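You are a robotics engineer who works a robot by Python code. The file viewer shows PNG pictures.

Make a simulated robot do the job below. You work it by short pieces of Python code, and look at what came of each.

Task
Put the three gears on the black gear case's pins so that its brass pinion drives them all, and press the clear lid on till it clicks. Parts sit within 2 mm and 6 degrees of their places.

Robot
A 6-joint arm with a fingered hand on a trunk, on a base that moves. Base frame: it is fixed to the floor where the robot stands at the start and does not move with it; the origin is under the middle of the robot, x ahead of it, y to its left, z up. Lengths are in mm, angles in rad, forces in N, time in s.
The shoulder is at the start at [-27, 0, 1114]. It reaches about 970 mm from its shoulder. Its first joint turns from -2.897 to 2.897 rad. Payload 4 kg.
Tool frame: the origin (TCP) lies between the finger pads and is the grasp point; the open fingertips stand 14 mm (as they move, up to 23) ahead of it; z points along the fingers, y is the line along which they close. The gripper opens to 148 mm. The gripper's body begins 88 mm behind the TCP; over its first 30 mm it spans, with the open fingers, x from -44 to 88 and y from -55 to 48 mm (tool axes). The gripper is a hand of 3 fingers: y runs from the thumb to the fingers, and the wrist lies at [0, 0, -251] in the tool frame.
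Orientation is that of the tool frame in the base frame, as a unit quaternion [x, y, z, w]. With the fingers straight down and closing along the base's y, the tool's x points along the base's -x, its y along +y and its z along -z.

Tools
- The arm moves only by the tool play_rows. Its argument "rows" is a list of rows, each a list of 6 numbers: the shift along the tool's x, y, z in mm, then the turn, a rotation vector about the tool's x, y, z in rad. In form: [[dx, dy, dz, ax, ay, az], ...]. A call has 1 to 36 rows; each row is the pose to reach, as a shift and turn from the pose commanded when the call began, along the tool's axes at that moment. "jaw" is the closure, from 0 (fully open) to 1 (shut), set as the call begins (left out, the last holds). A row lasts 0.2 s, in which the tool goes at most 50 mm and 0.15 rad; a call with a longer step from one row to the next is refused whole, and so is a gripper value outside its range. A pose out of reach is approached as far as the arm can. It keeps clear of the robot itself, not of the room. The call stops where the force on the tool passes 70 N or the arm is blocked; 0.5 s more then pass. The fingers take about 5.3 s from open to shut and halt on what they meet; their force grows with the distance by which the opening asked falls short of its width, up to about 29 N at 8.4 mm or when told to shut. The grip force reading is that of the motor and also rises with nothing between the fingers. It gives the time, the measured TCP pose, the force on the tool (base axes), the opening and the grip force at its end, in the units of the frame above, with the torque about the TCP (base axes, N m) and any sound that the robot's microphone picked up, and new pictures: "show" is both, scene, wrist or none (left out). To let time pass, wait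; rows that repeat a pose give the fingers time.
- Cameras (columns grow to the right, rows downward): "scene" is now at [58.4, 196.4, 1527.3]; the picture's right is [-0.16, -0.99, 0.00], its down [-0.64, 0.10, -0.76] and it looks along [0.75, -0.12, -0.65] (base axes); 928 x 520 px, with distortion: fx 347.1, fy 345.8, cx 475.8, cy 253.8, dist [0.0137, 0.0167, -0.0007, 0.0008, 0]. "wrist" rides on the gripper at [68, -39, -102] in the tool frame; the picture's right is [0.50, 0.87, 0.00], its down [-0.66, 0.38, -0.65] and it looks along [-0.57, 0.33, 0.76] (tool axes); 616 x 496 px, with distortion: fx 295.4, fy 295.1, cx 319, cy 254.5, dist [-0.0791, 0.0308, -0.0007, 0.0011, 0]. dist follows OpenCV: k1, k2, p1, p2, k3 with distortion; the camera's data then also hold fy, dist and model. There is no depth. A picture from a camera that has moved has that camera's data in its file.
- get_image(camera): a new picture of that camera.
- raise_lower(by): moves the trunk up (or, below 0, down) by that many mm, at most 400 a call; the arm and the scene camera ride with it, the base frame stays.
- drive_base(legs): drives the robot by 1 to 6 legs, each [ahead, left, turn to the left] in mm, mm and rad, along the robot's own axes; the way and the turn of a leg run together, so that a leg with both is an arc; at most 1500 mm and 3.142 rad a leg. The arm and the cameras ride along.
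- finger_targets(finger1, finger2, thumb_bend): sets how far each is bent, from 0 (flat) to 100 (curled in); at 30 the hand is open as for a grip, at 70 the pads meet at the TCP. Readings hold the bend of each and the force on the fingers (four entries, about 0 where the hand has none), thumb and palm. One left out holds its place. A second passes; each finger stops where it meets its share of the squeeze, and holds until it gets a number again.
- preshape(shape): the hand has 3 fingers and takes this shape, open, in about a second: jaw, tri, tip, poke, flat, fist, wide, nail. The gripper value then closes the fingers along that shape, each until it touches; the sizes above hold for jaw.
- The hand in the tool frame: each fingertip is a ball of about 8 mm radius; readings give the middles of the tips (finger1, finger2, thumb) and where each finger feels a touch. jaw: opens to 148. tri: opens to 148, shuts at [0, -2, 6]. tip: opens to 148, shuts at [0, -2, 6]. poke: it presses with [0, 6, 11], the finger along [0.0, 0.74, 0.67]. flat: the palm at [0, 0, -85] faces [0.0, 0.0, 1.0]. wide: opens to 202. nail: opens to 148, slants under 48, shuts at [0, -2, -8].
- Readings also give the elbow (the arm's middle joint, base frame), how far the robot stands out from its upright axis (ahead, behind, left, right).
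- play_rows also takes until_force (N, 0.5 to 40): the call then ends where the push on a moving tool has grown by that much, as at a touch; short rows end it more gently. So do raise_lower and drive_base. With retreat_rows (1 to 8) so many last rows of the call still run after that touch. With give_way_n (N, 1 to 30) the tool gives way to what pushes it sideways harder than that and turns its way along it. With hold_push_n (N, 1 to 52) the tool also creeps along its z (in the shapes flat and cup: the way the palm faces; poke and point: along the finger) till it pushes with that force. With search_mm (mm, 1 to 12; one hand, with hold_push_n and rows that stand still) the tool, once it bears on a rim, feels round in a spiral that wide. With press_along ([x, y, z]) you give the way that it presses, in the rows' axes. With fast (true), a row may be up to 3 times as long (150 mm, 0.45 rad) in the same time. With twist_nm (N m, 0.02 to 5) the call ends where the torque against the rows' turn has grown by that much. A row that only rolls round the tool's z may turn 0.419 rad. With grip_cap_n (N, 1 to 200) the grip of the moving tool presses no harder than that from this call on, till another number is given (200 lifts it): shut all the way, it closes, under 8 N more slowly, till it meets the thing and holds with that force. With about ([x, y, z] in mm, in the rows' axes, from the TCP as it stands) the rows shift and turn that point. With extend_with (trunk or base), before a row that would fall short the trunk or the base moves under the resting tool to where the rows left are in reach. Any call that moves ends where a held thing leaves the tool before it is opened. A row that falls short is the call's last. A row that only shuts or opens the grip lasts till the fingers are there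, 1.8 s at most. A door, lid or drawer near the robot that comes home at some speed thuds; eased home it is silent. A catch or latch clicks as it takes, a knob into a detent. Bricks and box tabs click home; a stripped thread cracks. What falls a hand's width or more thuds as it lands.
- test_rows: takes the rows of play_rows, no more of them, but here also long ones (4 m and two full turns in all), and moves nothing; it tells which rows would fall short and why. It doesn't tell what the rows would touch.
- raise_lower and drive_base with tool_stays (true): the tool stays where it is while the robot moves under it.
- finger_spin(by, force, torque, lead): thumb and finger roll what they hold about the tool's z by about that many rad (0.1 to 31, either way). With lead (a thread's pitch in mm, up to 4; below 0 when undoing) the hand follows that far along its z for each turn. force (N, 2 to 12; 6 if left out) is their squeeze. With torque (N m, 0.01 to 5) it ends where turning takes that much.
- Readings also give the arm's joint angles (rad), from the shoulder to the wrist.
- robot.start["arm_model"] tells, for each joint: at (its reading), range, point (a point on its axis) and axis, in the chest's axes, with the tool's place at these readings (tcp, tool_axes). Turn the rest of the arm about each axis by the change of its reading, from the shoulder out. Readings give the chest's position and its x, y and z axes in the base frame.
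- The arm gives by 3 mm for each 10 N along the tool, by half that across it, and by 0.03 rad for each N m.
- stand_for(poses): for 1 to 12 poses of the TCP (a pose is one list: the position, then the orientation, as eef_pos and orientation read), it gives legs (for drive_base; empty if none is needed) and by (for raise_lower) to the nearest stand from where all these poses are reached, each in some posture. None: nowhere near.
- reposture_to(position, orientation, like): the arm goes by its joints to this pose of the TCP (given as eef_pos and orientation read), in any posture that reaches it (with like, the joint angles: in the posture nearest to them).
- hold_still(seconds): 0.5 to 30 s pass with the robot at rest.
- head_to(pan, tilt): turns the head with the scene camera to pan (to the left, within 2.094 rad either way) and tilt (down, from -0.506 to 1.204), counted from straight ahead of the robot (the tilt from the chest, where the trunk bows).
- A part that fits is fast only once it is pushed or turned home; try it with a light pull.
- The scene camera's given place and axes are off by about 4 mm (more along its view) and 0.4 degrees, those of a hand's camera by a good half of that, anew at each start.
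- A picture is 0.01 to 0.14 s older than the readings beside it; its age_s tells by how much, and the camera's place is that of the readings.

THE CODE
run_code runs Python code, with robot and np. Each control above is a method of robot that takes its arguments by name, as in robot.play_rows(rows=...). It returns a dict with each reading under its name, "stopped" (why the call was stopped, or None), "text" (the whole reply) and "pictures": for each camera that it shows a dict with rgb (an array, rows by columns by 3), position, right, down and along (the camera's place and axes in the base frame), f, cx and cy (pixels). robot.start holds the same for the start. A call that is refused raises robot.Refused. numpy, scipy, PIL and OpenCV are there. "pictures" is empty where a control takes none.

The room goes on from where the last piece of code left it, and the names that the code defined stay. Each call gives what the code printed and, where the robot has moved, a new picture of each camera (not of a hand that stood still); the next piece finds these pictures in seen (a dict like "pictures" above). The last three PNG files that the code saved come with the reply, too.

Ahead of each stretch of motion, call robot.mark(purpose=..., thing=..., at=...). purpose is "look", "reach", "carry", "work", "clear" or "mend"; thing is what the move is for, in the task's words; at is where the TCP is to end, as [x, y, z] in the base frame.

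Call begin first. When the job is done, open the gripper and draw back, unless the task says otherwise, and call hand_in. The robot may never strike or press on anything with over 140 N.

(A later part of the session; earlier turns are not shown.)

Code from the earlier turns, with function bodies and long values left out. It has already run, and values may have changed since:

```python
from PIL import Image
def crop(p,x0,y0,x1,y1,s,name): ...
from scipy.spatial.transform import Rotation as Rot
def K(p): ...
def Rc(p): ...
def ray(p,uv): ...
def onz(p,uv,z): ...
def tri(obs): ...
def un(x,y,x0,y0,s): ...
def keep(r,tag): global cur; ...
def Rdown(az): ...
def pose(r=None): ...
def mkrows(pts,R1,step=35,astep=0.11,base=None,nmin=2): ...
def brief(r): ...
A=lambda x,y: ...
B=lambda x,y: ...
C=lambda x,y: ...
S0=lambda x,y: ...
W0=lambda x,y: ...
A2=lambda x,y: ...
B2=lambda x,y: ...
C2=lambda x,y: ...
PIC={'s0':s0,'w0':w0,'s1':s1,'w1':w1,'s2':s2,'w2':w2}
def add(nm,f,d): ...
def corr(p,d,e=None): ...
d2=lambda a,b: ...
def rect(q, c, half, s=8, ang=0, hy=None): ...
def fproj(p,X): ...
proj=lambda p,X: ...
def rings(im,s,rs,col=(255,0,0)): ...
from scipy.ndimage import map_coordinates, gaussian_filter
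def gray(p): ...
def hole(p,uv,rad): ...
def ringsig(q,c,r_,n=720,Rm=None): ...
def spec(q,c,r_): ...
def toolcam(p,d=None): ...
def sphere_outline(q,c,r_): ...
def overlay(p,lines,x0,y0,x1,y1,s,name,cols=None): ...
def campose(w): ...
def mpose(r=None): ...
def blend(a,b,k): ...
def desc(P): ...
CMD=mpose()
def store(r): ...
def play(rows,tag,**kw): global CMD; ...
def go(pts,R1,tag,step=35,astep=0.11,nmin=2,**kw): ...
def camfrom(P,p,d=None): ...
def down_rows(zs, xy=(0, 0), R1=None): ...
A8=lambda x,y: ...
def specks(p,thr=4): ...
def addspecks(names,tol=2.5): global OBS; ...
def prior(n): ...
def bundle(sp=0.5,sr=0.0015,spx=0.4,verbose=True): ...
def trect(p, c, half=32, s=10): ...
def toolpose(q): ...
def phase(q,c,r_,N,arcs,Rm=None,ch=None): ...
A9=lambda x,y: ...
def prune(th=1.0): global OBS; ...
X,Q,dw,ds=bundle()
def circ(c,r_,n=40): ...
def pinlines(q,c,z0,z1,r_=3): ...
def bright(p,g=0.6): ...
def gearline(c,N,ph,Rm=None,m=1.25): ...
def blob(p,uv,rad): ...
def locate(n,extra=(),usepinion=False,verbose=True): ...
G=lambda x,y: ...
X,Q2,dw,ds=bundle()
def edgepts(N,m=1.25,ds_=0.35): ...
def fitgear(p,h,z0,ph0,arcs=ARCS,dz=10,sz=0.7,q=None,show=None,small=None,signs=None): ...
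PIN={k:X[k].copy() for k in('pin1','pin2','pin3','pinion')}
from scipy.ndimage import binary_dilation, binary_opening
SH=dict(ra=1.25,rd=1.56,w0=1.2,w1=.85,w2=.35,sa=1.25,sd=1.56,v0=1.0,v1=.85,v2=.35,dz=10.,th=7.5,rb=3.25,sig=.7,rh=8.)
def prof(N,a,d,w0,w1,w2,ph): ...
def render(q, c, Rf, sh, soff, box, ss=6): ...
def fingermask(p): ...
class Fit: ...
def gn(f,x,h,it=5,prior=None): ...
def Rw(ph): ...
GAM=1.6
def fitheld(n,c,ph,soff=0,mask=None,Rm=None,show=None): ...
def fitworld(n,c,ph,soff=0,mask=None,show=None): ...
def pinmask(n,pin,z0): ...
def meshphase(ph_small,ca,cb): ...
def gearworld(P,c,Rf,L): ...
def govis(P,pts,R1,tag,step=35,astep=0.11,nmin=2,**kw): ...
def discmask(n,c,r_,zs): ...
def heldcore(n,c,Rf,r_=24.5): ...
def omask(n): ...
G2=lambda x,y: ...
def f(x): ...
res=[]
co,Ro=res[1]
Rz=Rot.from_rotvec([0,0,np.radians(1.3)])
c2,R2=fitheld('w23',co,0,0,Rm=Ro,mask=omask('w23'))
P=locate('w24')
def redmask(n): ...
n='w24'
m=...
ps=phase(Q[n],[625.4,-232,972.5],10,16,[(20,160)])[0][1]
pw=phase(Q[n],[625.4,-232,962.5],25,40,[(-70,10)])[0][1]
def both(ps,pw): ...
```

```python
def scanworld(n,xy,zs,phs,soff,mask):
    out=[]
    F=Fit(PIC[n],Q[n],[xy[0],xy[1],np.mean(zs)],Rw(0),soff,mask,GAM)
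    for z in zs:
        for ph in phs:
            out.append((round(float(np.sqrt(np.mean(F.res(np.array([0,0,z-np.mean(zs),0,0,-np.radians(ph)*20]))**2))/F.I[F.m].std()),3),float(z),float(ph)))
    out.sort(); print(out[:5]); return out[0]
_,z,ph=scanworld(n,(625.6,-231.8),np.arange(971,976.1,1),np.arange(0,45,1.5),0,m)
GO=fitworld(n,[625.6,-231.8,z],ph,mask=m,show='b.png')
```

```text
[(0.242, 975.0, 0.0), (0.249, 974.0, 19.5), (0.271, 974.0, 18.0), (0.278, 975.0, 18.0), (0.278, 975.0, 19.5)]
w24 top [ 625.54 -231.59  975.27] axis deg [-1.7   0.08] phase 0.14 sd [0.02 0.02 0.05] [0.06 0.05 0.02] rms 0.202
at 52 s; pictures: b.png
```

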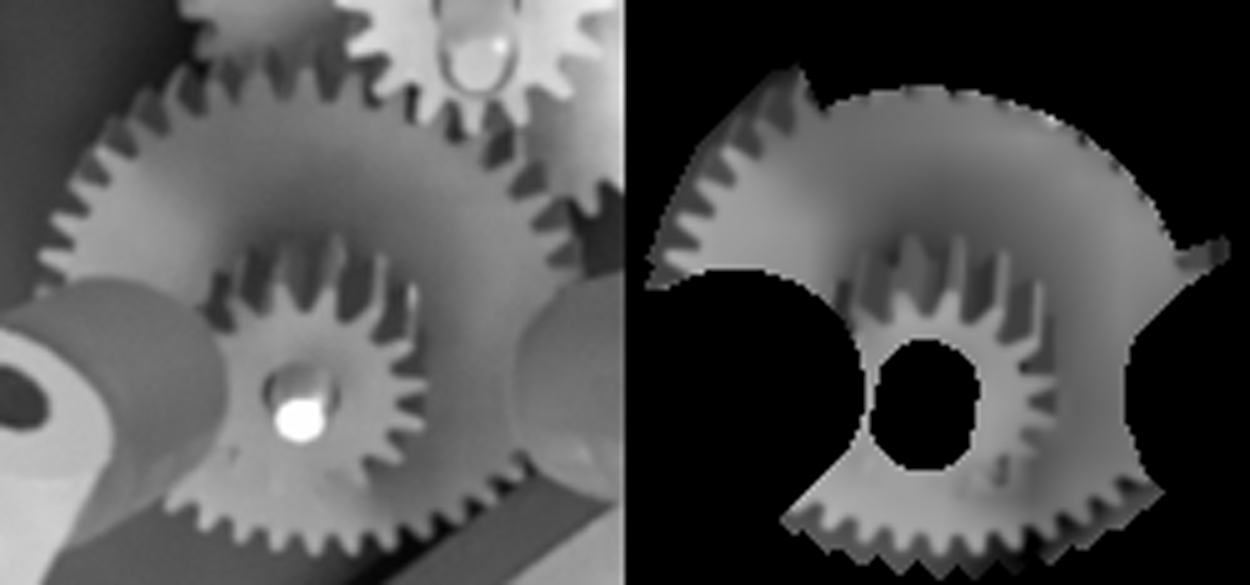

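```python
cands=[]
for xy,z,ph in [((625.6,-231.8),974,19.5),((625.6,-231.8),973.5,18),((625.6,-231.8),974,21),((625.9,-232.4),973,19),((625.9,-232.4),973,17),((625.6,-232.2),974,-1)]:
    cands.append(fitworld(n,[*xy,z],ph,mask=m))
q=Q[n]
overlay(PIC[n],[proj(q,gearline([625.6,-232,963.5],40,19.5)),proj(q,gearline([625.6,-232,973.5],16,19.5)),proj(q,circ([625.6,-232,973.5],3.4)),proj(q,circ(PIN['pin2'],2))],245,135,370,250,11,'a.png',[(0,255,0)]*4);
```

```text
w24 top [ 625.56 -232.27  973.92] axis deg [-0.23 -0.02] phase 18.85 sd [0.01 0.01 0.02] [0.03 0.03 0.01] rms 0.092
w24 top [ 625.59 -232.29  973.87] axis deg [-0.26 -0.01] phase 18.84 sd [0.01 0.01 0.03] [0.03 0.03 0.01] rms 0.093
w24 top [ 625.47 -232.16  974.19] axis deg [-0.04  0.31] phase 19.06 sd [0.02 0.02 0.03] [0.04 0.05 0.02] rms 0.106
w24 top [ 625.56 -232.27  973.91] axis deg [-0.21 -0.03] phase 18.85 sd [0.01 0.01 0.03] [0.03 0.03 0.01] rms 0.092
w24 top [ 625.58 -232.29  973.86] axis deg [-0.2  -0.04] phase 18.85 sd [0.01 0.01 0.02] [0.03 0.03 0.01] rms 0.093
w24 top [ 625.64 -231.64  975.01] axis deg [-1.68 -0.14] phase 0.11 sd [0.02 0.02 0.05] [0.06 0.05 0.02] rms 0.201
at 52 s; pictures: a.png
```

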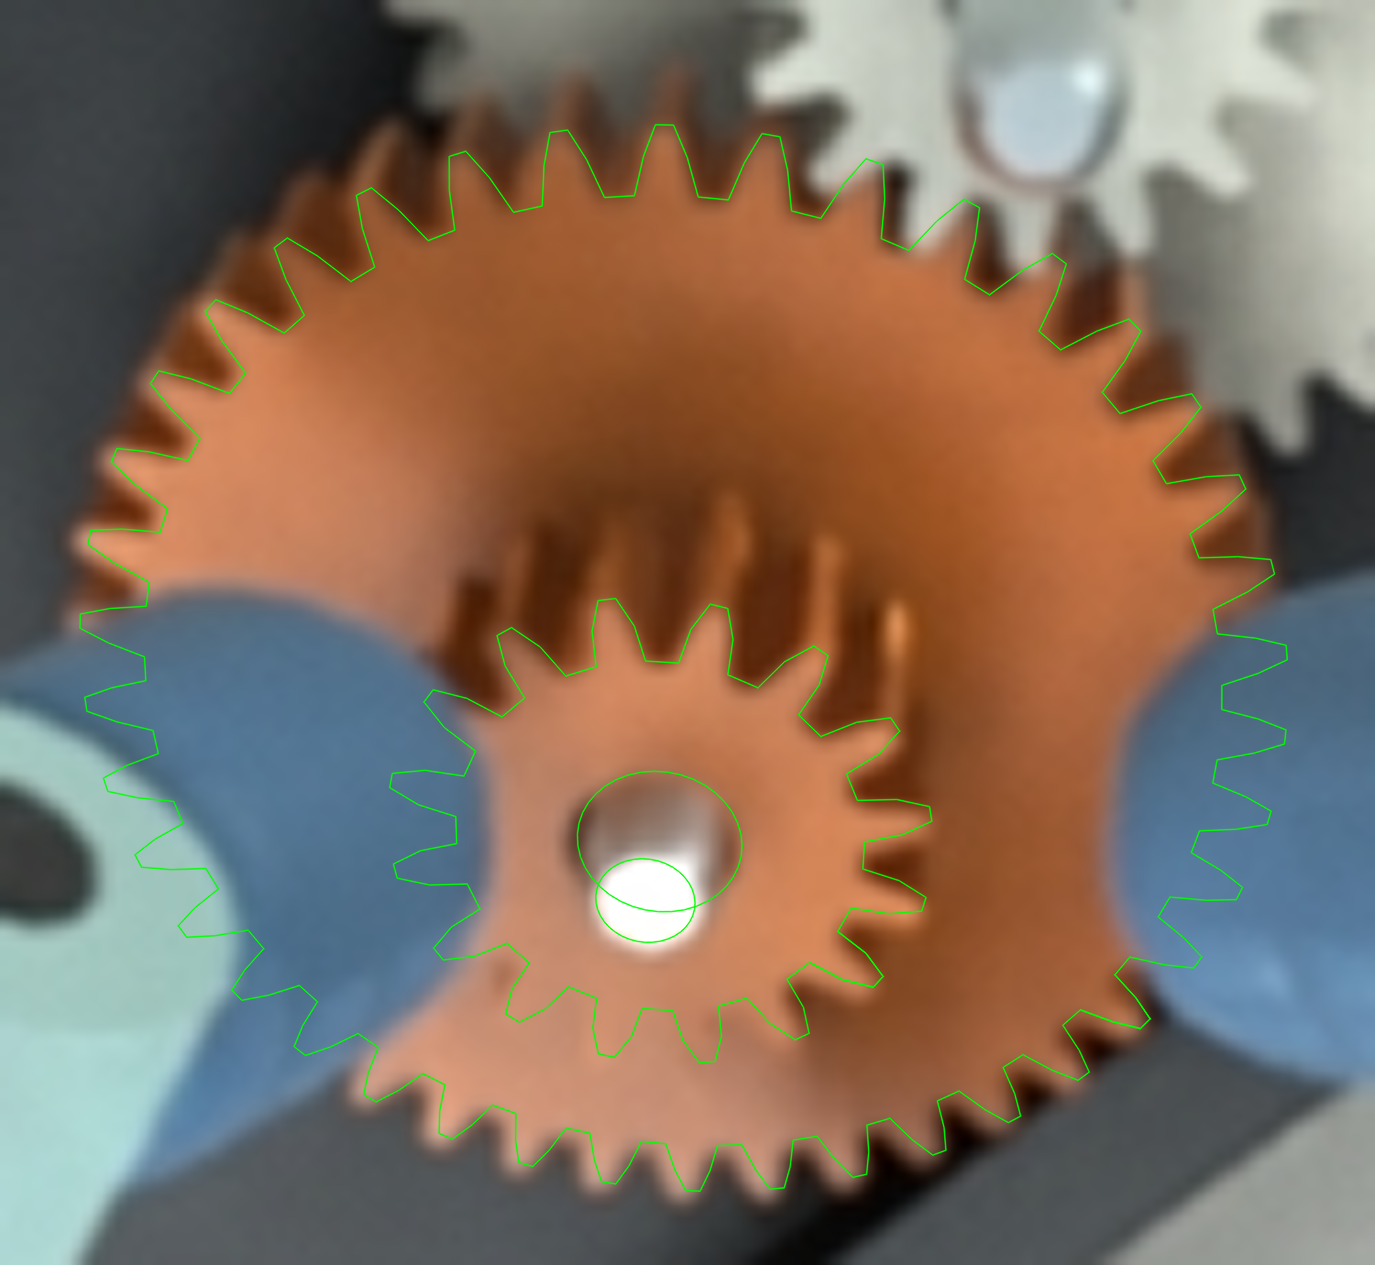

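```python
GO=cands[0]
robot.mark(purpose='reach',thing='blue gear',at=[502,169,963])
r=go([(634,-230,1045),(560,-30,1045),(503,169,1040),(503,169,995)],Rdown(6),'b_near',step=33,jaw=0.575)
P=locate('w25'); crop(PIC['w25'],200,100,440,280,6,'a.png')
```

```text
# 25 b_near stopped: None t 56.5
 pred [503. 169. 995.] az 6.00 zaxis(mrad) [0. 0.]
 eef  [504.4 168.5 995.9] az 6.16 zaxis(mrad) [4.16 1.64]
 cam  [502.77 170.27 996.16] az 6.12 zaxis(mrad) [3.08 2.87]
 ft_force: [0.4, 0.2, 0.0]; moment: [0.0, 0.02, 0.03]; finger_gap: 63.1; grasp_force: 0.3; bend: [53.0, 53.0, 53.0]; finger forces: [0.0, 0.0, 0.0, 0.0, 0.1, 0.1]; fingertips: [[34.1, 19.2, 6.0], [-34.6, 20.2, 5.8], [-0.2, -38.5, 6.4]]
 vis  [502.99 168.73 995.2 ] az 6.09 zaxis(mrad) [2.16 1.72] from 5 rms 0.11
at 57 s; pictures: scene, wrist, a.png
```

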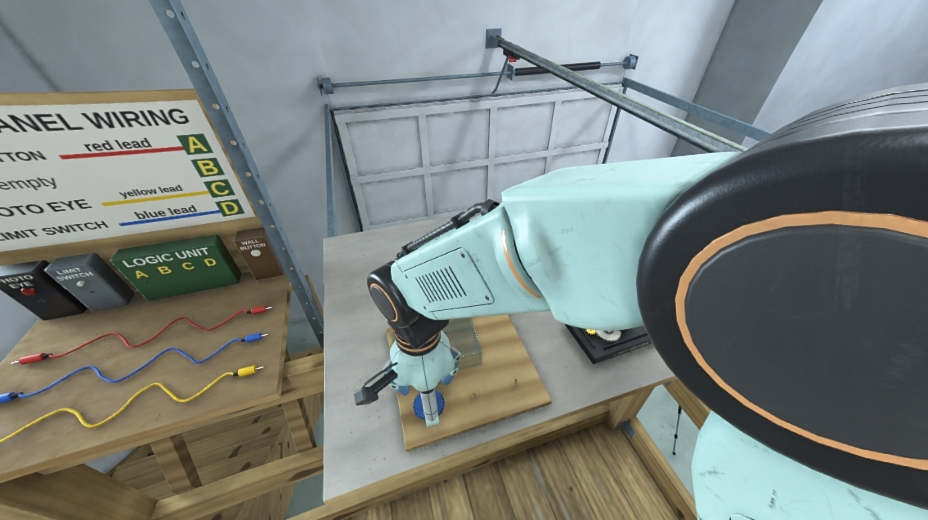

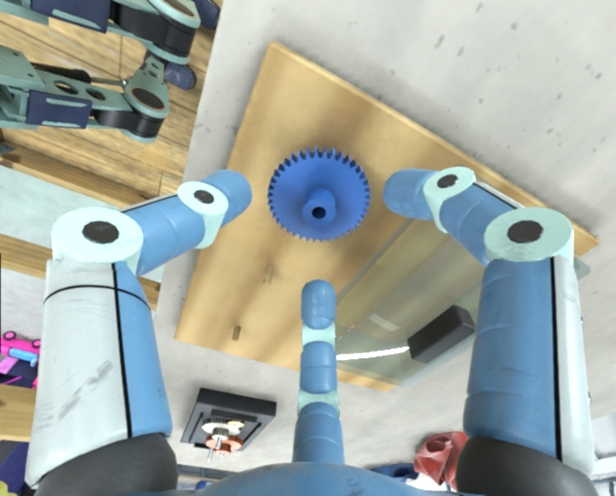

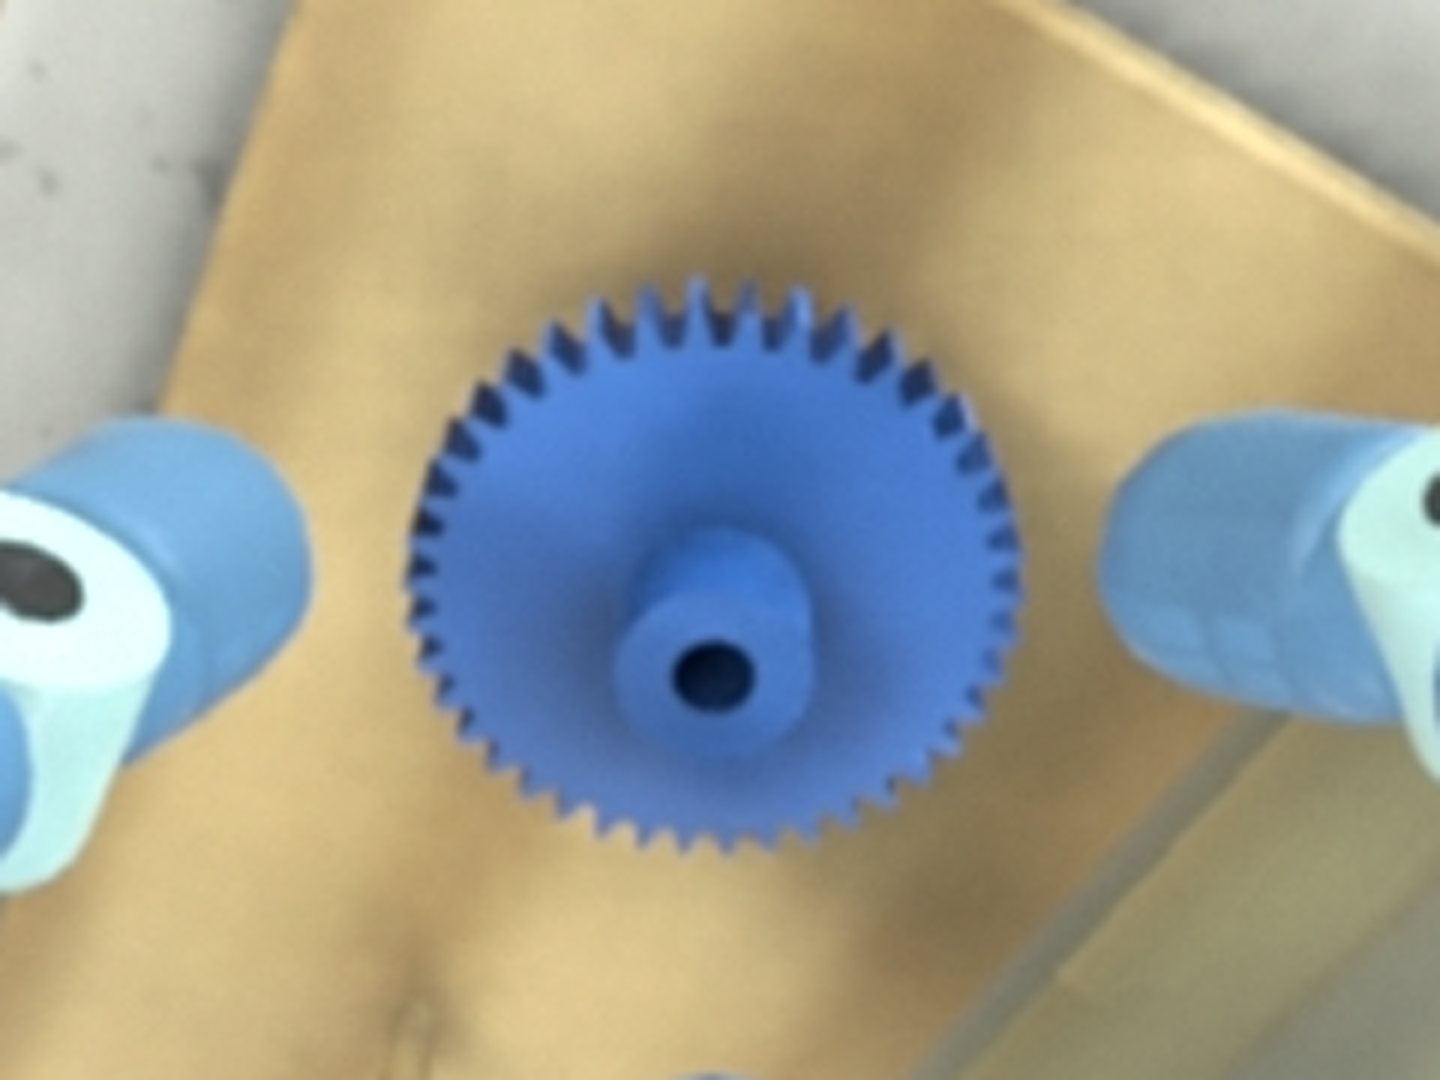

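```python
w25=PIC['w25']; q=toolcam(w25,dw); h25,_=hole(w25,G2(713,677),10); c0=onz(q,h25,19.5)
ph=phase(q,c0+[0,0,10],24.8,40,[(-50,-10)])[0][1]; print(c0,ph)
nomask=np.zeros(w25['rgb'].shape[:2],bool)
cb,Rb=fitheld('w25',c0,ph,None,mask=nomask,show='a.png'); gearworld(P,cb,Rb,35)
F=Fit(w25,q,cb,Rb,None,nomask,GAM)
def f(x):
    sh=dict(SH); sh.update(dz=x[6],rh=x[7],th=x[8]); return F.res(x[:6],sh)
print(gn(f,np.r_[np.zeros(6),10,8,7],.1,8))
```

```text
[ 1.52 -0.25 19.5 ] 3.28
w25 top [ 0.85  0.19 20.74] axis deg [-0.15 -0.2 ] phase 3.29 sd [0.01 0.01 0.02] [0.04 0.04 0.01] rms 0.08
gear top [503.13 169.63 974.46] bottom [503.1  169.59 939.46] axis deg [-0.06 -0.07] phase 92.79 mod9 2.79
(array([ 0.01,  0.01, -0.05,  0.02,  0.01,  0.  , 10.08,  8.06,  6.86]), array([0.01, 0.01, 0.04, 0.01, 0.01, 0.  , 0.03, 0.03, 0.03]), np.float64(0.007294072308471036))
at 57 s; pictures: a.png
```

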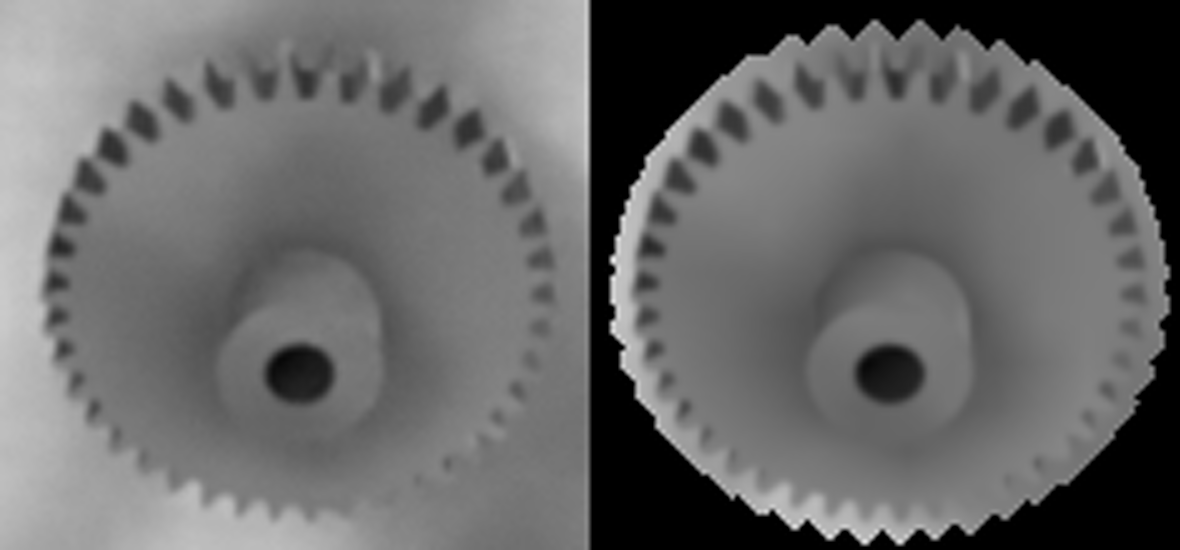

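```python
d=P[1].apply([0.25,1.3,0])
r=play(down_rows([2,7,13,19,24,28,31,32.5,33],d[:2]),'b_down',until_force=3)
P=locate('w26'); crop(PIC['w26'],200,140,440,320,6,'a.png')
def bmask(n):
    im=gaussian_filter(PIC[n]['rgb'].astype(float),(.7,.7,0)); R_,G_,B_=im[...,0],im[...,1],im[...,2]
    hue=(G_-R_)/np.maximum(B_-R_,1)
    m=((B_-R_>22)&(hue>0.46))|((G_-R_>16)&(B_-R_>6)&(hue>.6))
    return binary_dilation(binary_opening(m,iterations=2),iterations=3)
cb,Rb=fitheld('w26',[.6,-1.1,-12.3],0,None,Rm=Rb,mask=bmask('w26'),show='b.png'); gearworld(P,cb,Rb,35);
```

```text
# 26 b_down stopped: None t 58.6
 pred [504.44 169.5  962.31] az 6.04 zaxis(mrad) [1.09 0.68]
 eef  [504.9 168.7 962.2] az 6.16 zaxis(mrad) [4.16 1.64]
 cam  [503.45 170.51 962.71] az 6.24 zaxis(mrad) [4.57 3.28]
 ft_force: [0.5, -1.0, -0.1]; moment: [0.0, -0.01, -0.02]; finger_gap: 63.1; grasp_force: 0.1; bend: [53.0, 53.0, 53.0]; finger forces: [0.0, 0.0, 0.0, 0.1, 0.0, 0.0]; fingertips: [[34.1, 19.2, 6.0], [-34.6, 20.2, 5.8], [-0.2, -38.5, 6.4]]
 vis  [503.89 169.47 962.29] az 6.15 zaxis(mrad) [4.49 2.51] from 4 rms 0.61
w26 top [  0.84  -1.03 -12.7 ] axis deg [-0.12 -0.28] phase 3.33 sd [0.01 0.01 0.01] [0.02 0.02 0.01] rms 0.088
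gear top [502.72 170.16 974.99] bottom [502.71 170.16 939.99] axis deg [-0.01 -0.01] phase 92.82 mod9 2.82
at 59 s; pictures: scene, wrist, a.png, b.png
```

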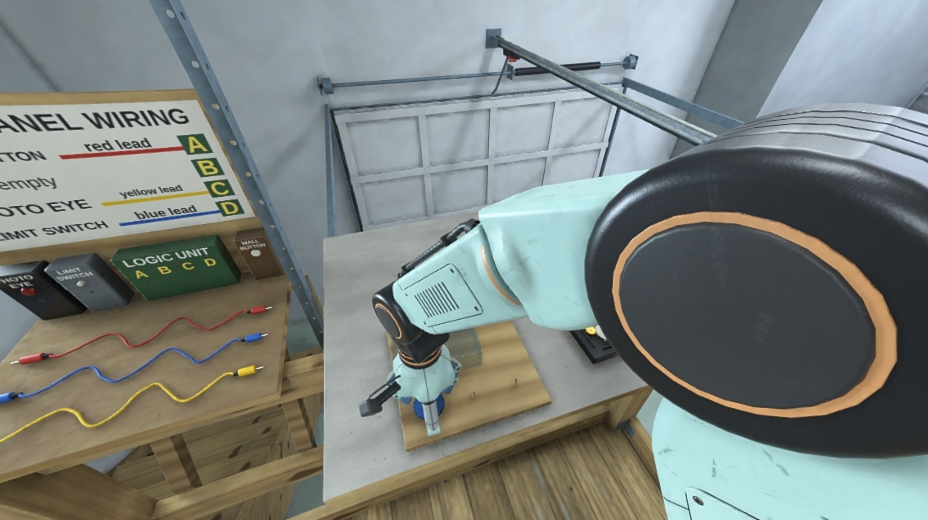

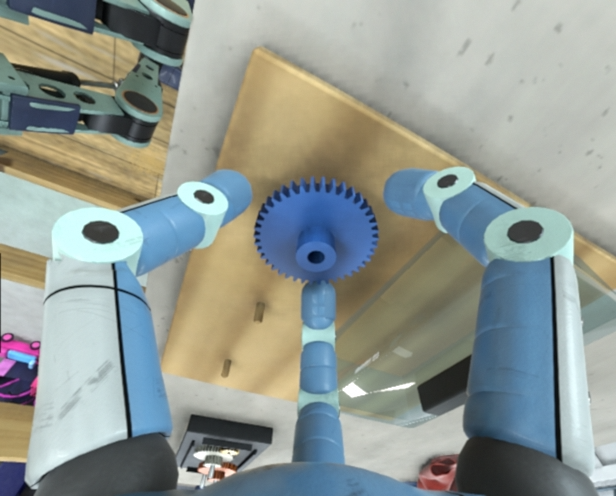

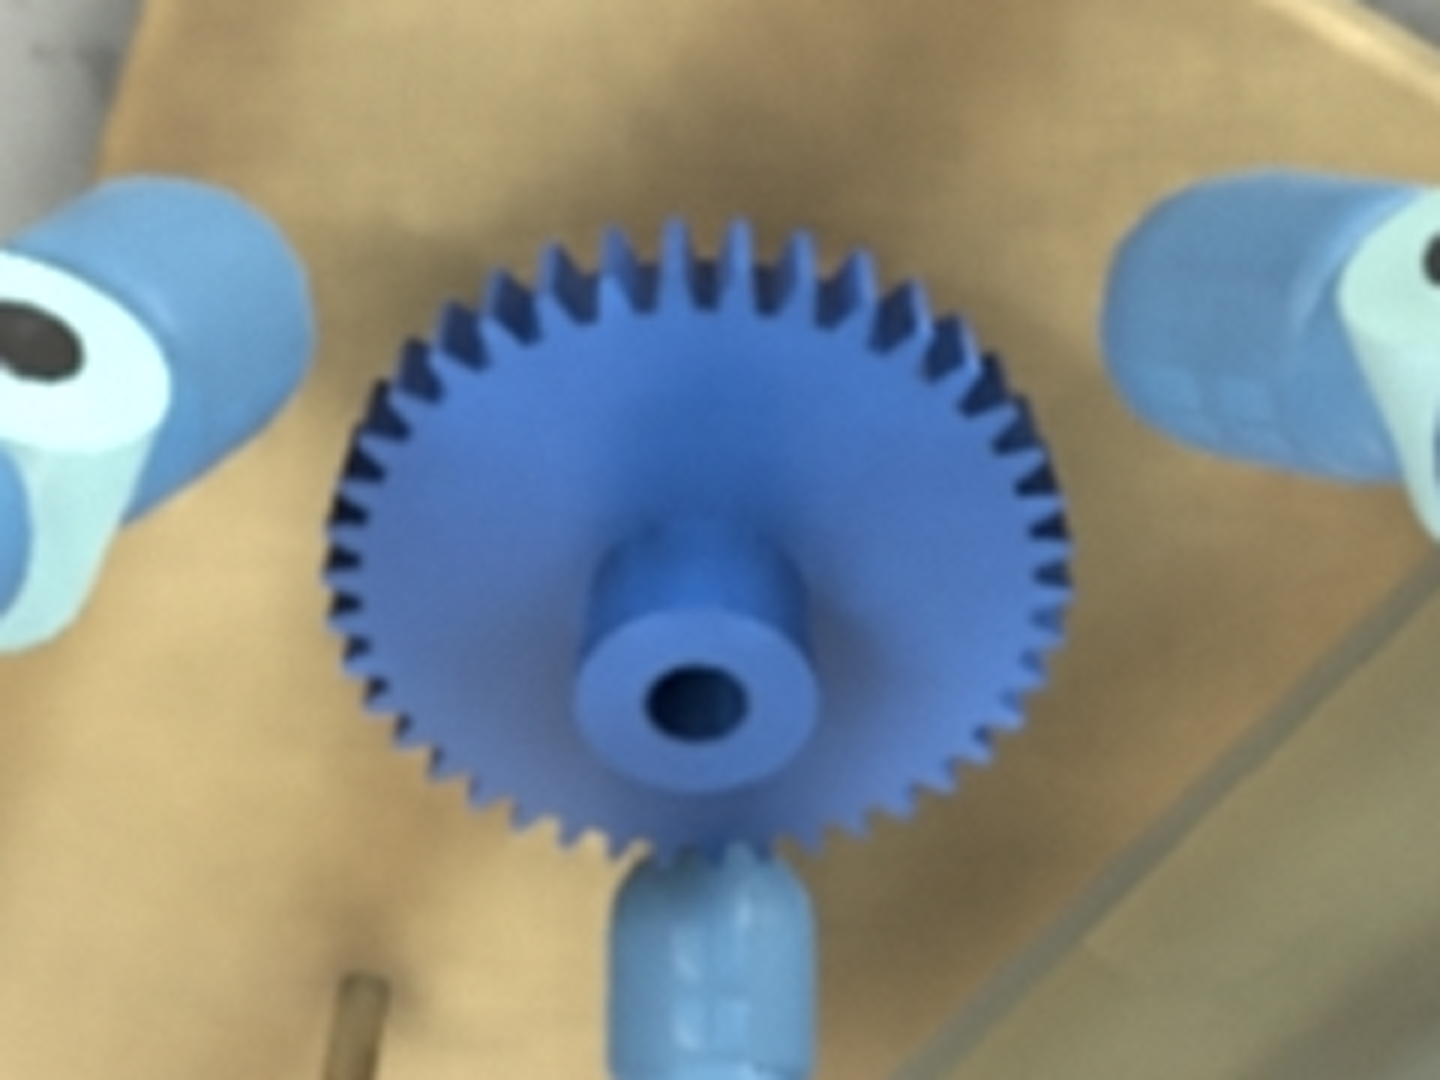

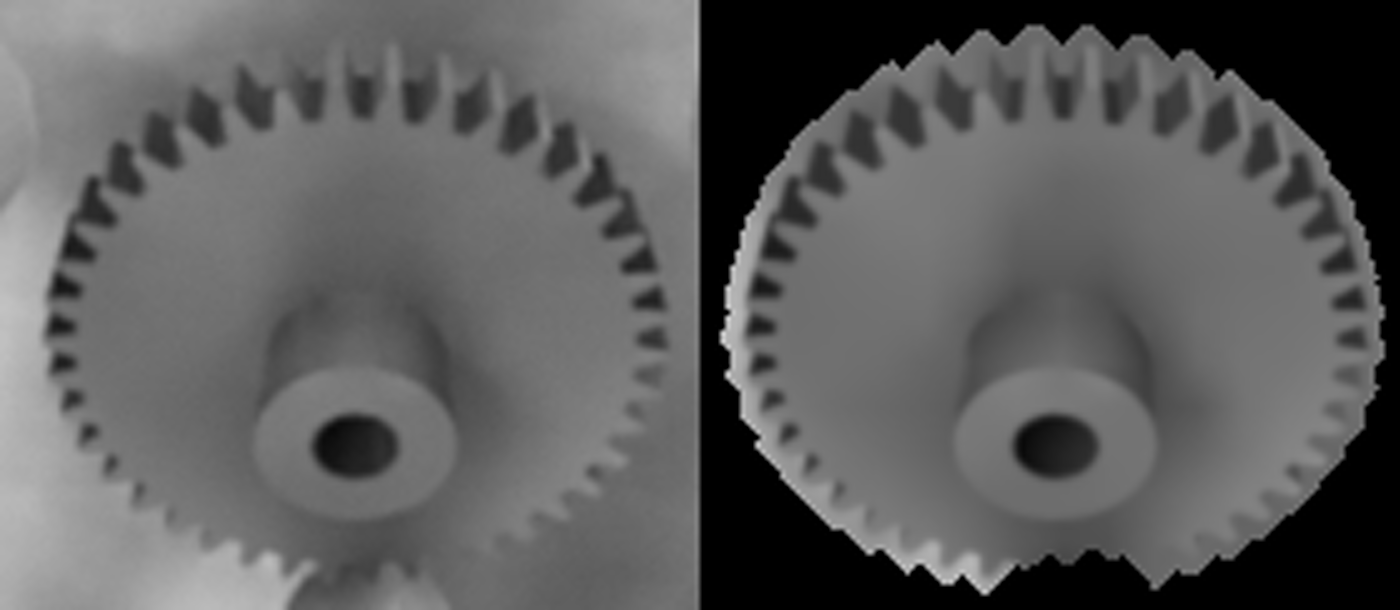

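```python
r=play([[0,0,0,0,0,0]]*2,'b_grip',jaw=1.0,grip_cap_n=10)
P=locate('w27'); crop(PIC['w27'],200,140,440,320,6,'a.png')
def refit(n,c,Rf,mask,soff=None,show=None):
    # start from the bore's centre and the near teeth, then the full fit
    p=PIC[n]; q=toolcam(p,dw); hh,_=hole(p,proj(q,c)[0],13); c0=onz(q,hh,c[2])
    ax=Rf.apply([0,0,1]); Rm=Rot.from_rotvec([-ax[1],ax[0],0])
    ph=phase(q,c0+10*ax,24.8,40,[(-50,-10)],Rm)[0][1]
    return fitheld(n,c0,ph,soff,mask=mask,Rm=Rm,show=show)
cb,Rb=refit('w27',cb,Rb,bmask('w27'),show='b.png'); gearworld(P,cb,Rb,35);
```

```text
# 27 b_grip stopped: None t 60.2
 pred [504.36 169.53 962.35] az 6.09 zaxis(mrad) [2.07 1.21]
 eef  [504.8 168.7 962.3] az 6.16 zaxis(mrad) [4.01 4.47]
 cam  [503.34 170.52 962.79] az 6.24 zaxis(mrad) [4.49 3.41]
 ft_force: [-1.1, 0.3, 0.6]; mean force: [0.05, 0.09, 0.15]; moment: [0.01, -0.02, -0.02]; finger_gap: 44.0; grasp_force: 9.9; bend: [59.0, 59.0, 58.0]; finger forces: [8.4, 8.5, 0.1, 0.0, 8.8, 0.0]; fingertips: [[24.3, 15.2, 5.0], [-24.9, 14.6, 4.4], [-0.1, -28.9, 6.0]]; touch: [[20.6, 10.4, 4.4], [-20.3, 13.2, 4.5], [-0.9, -24.0, 5.9]]
 vis  [504.04 168.18 962.03] az 6.16 zaxis(mrad) [2.89 3.36] from 3 rms 0.16
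w27 top [  0.99  -0.04 -13.23] axis deg [-0.55 -0.25] phase 0.78 sd [0.01 0.01 0.02] [0.03 0.03 0.01] rms 0.103
gear top [503.86 169.12 975.26] bottom [503.84 168.88 940.26] axis deg [-0.03 -0.38] phase 95.38 mod9 5.38
at 60 s; pictures: scene, wrist, a.png, b.png
```

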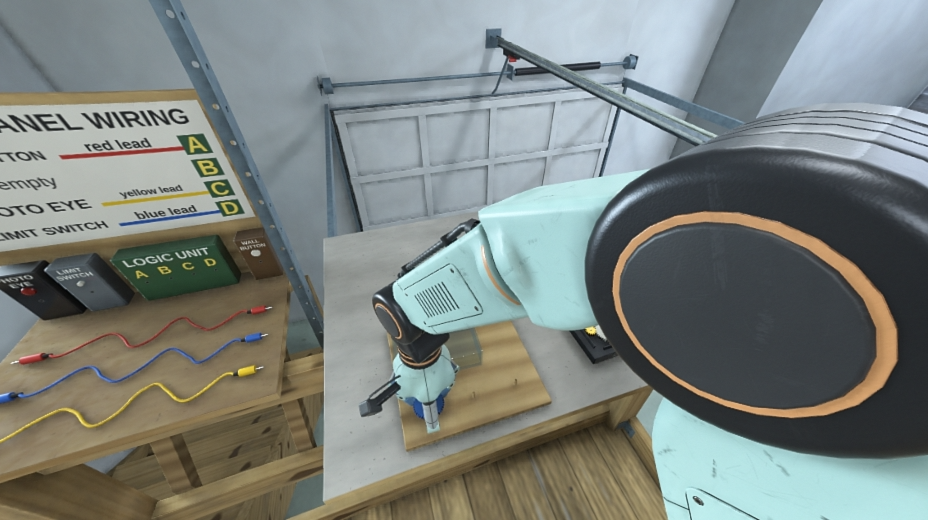

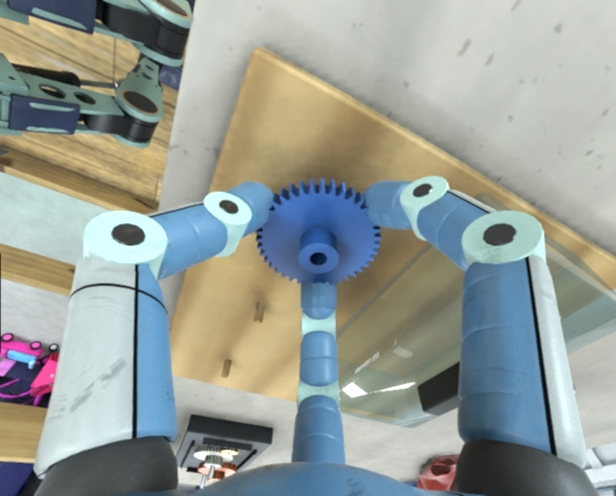

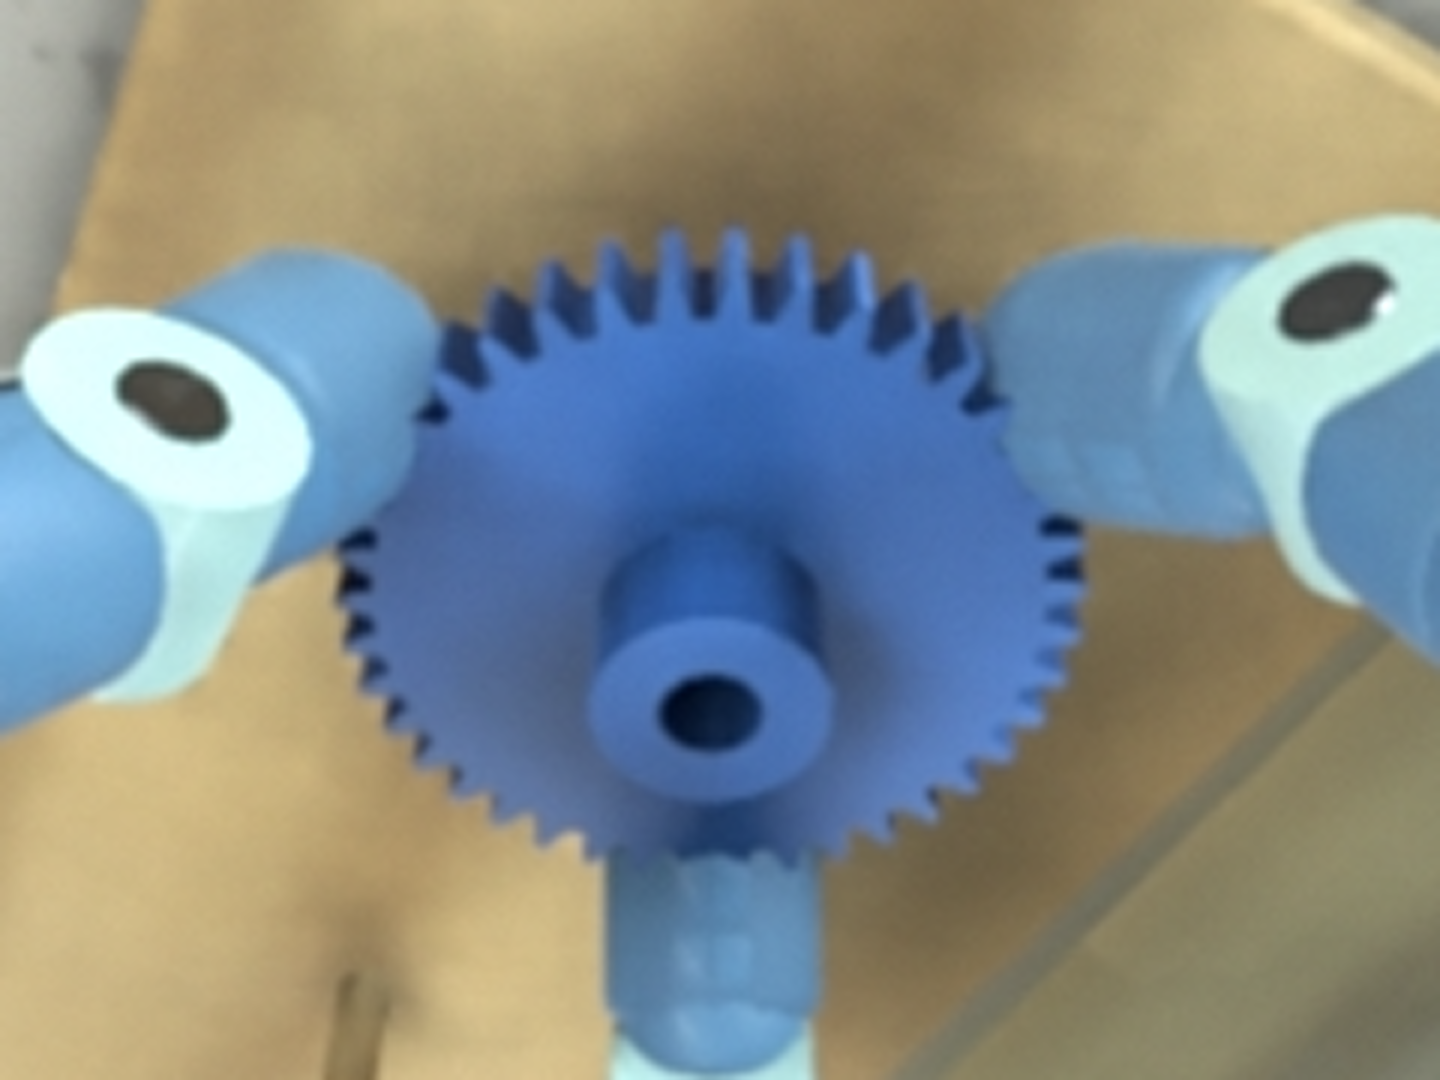

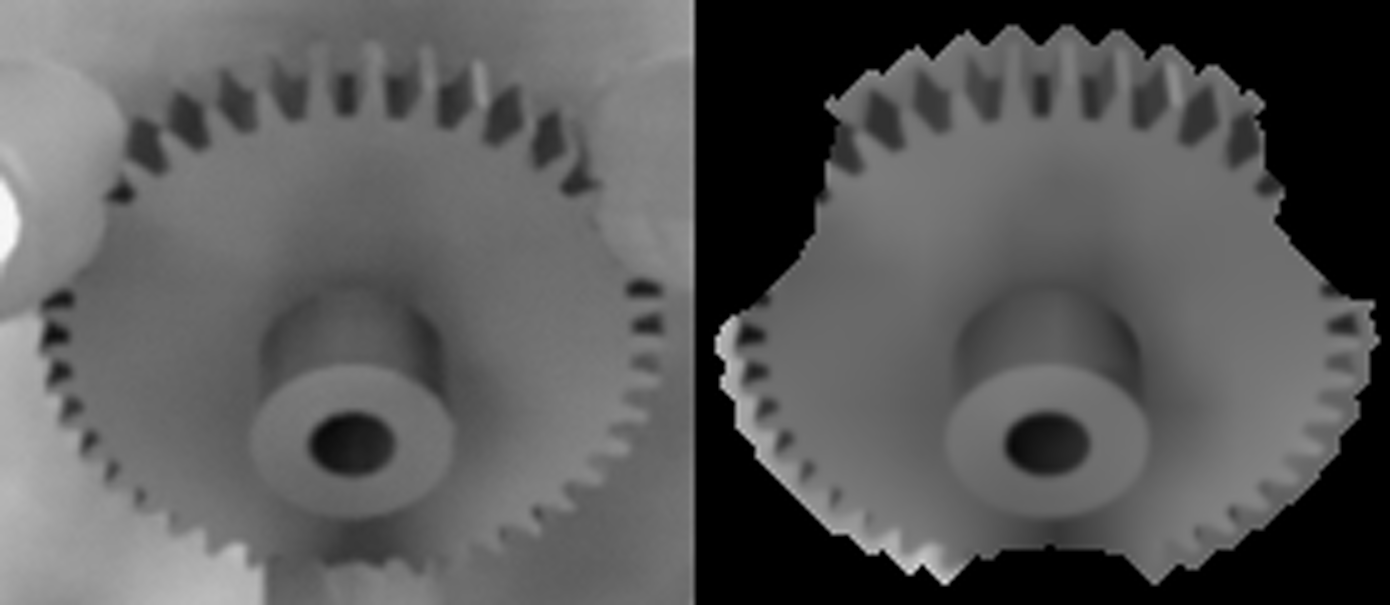

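```python
mp3=meshphase(18.85,PIN['pin2'],PIN['pin3']); print(mp3)
T3=PIN['pin3'][:2]+[0.05,0.2]
def target(c,Rf,az0,mp,xy,ztop):
    ex=(Rdown(az0)*Rf).apply([1,0,0]); ph=np.degrees(np.arctan2(ex[1],ex[0])); pht=ph+((mp-ph+4.5)%9-4.5)
    R1=Rw(pht)*Rf.inv(); return np.r_[xy,ztop]-R1.apply(c),R1
t,R1=target(cb,Rb,-38.6,mp3,T3,988+35); print(desc((t,R1)))
p0=CMD[0]
rows=mkrows([(p0[0],p0[1],1005),(p0[0],p0[1],1045),(560,-50,1045),(t[0],t[1],1042),t],R1,30,0.11,CMD)
print(len(rows),robot.test_rows(rows=rows)['text']); print(np.array(rows[:8]))
robot.mark(purpose='carry',thing='blue gear',at=[float(t[0]),float(t[1]),971])
r=play(rows,'b_carry')
P=locate('w28'); crop(PIC['w28'],180,60,460,320,5,'a.png')
def bm(n): return bmask(n)|(discmask(n,PIN['pin2'],28,(956,965))&~heldcore(n,cb,Rb))
cb,Rb=refit('w28',cb,Rb,bm('w28'),show='b.png'); gearworld(P,cb,Rb,35);
```

```text
2.974271225119125
[ 619.87 -267.14 1009.76] az -41.24 zaxis(mrad) [9.64 4.29]
27 every row is in reach
fingertips at the last pose, as now bent (base frame): [[648.0, -259.0, 1004.0], [614.0, -297.0, 1004.0], [598.0, -249.0, 1003.0]]
[[  0.     0.01  -2.17  -0.     0.     0.  ]
 [  0.01   0.02  -8.44  -0.     0.     0.01]
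 [  0.03   0.05 -18.5   -0.     0.     0.03]
 [  0.06   0.09 -32.02  -0.     0.     0.05]
 [  0.08   0.14 -48.65  -0.     0.     0.07]
 [ -1.85   0.48 -67.54  -0.     0.     0.1 ]
 [-21.36   3.29 -76.3   -0.     0.     0.14]
 [-44.86   6.65 -79.96  -0.     0.     0.17]]
# 28 b_carry stopped: None t 65.9
 pred [ 619.87 -267.14 1009.76] az -41.24 zaxis(mrad) [9.64 4.29]
 eef  [ 620.  -268.7 1010. ] az -41.33 zaxis(mrad) [9.11 4.12]
 cam  [ 618.63 -267.74 1010.11] az -41.32 zaxis(mrad) [9.2  3.21]
 ft_force: [-0.6, 0.1, -0.4]; moment: [0.03, -0.02, -0.02]; finger_gap: 44.0; grasp_force: 9.6; bend: [59.0, 59.0, 58.0]; finger forces: [8.4, 7.9, 0.0, 0.1, 9.1, 0.1]; fingertips: [[24.7, 13.9, 4.3], [-26.6, 13.9, 4.8], [-0.1, -28.9, 6.0]]; touch: [[21.3, 11.0, 4.2], [-20.9, 12.8, 4.7], [-1.2, -24.3, 5.8]]
 vis  [ 618.32 -268.2  1009.25] az -41.33 zaxis(mrad) [9.13 3.39] from 21 rms 0.37
w28 top [  0.61  -0.08 -13.07] axis deg [ 0.12 -0.47] phase 0.99 sd [0.01 0.01 0.01] [0.02 0.02 0.01] rms 0.057
gear top [ 618.54 -267.73 1022.32] bottom [ 618.69 -267.37  987.32] axis deg [0.25 0.59] phase 47.69 mod9 2.69
at 66 s; pictures: scene, wrist, a.png, b.png
```

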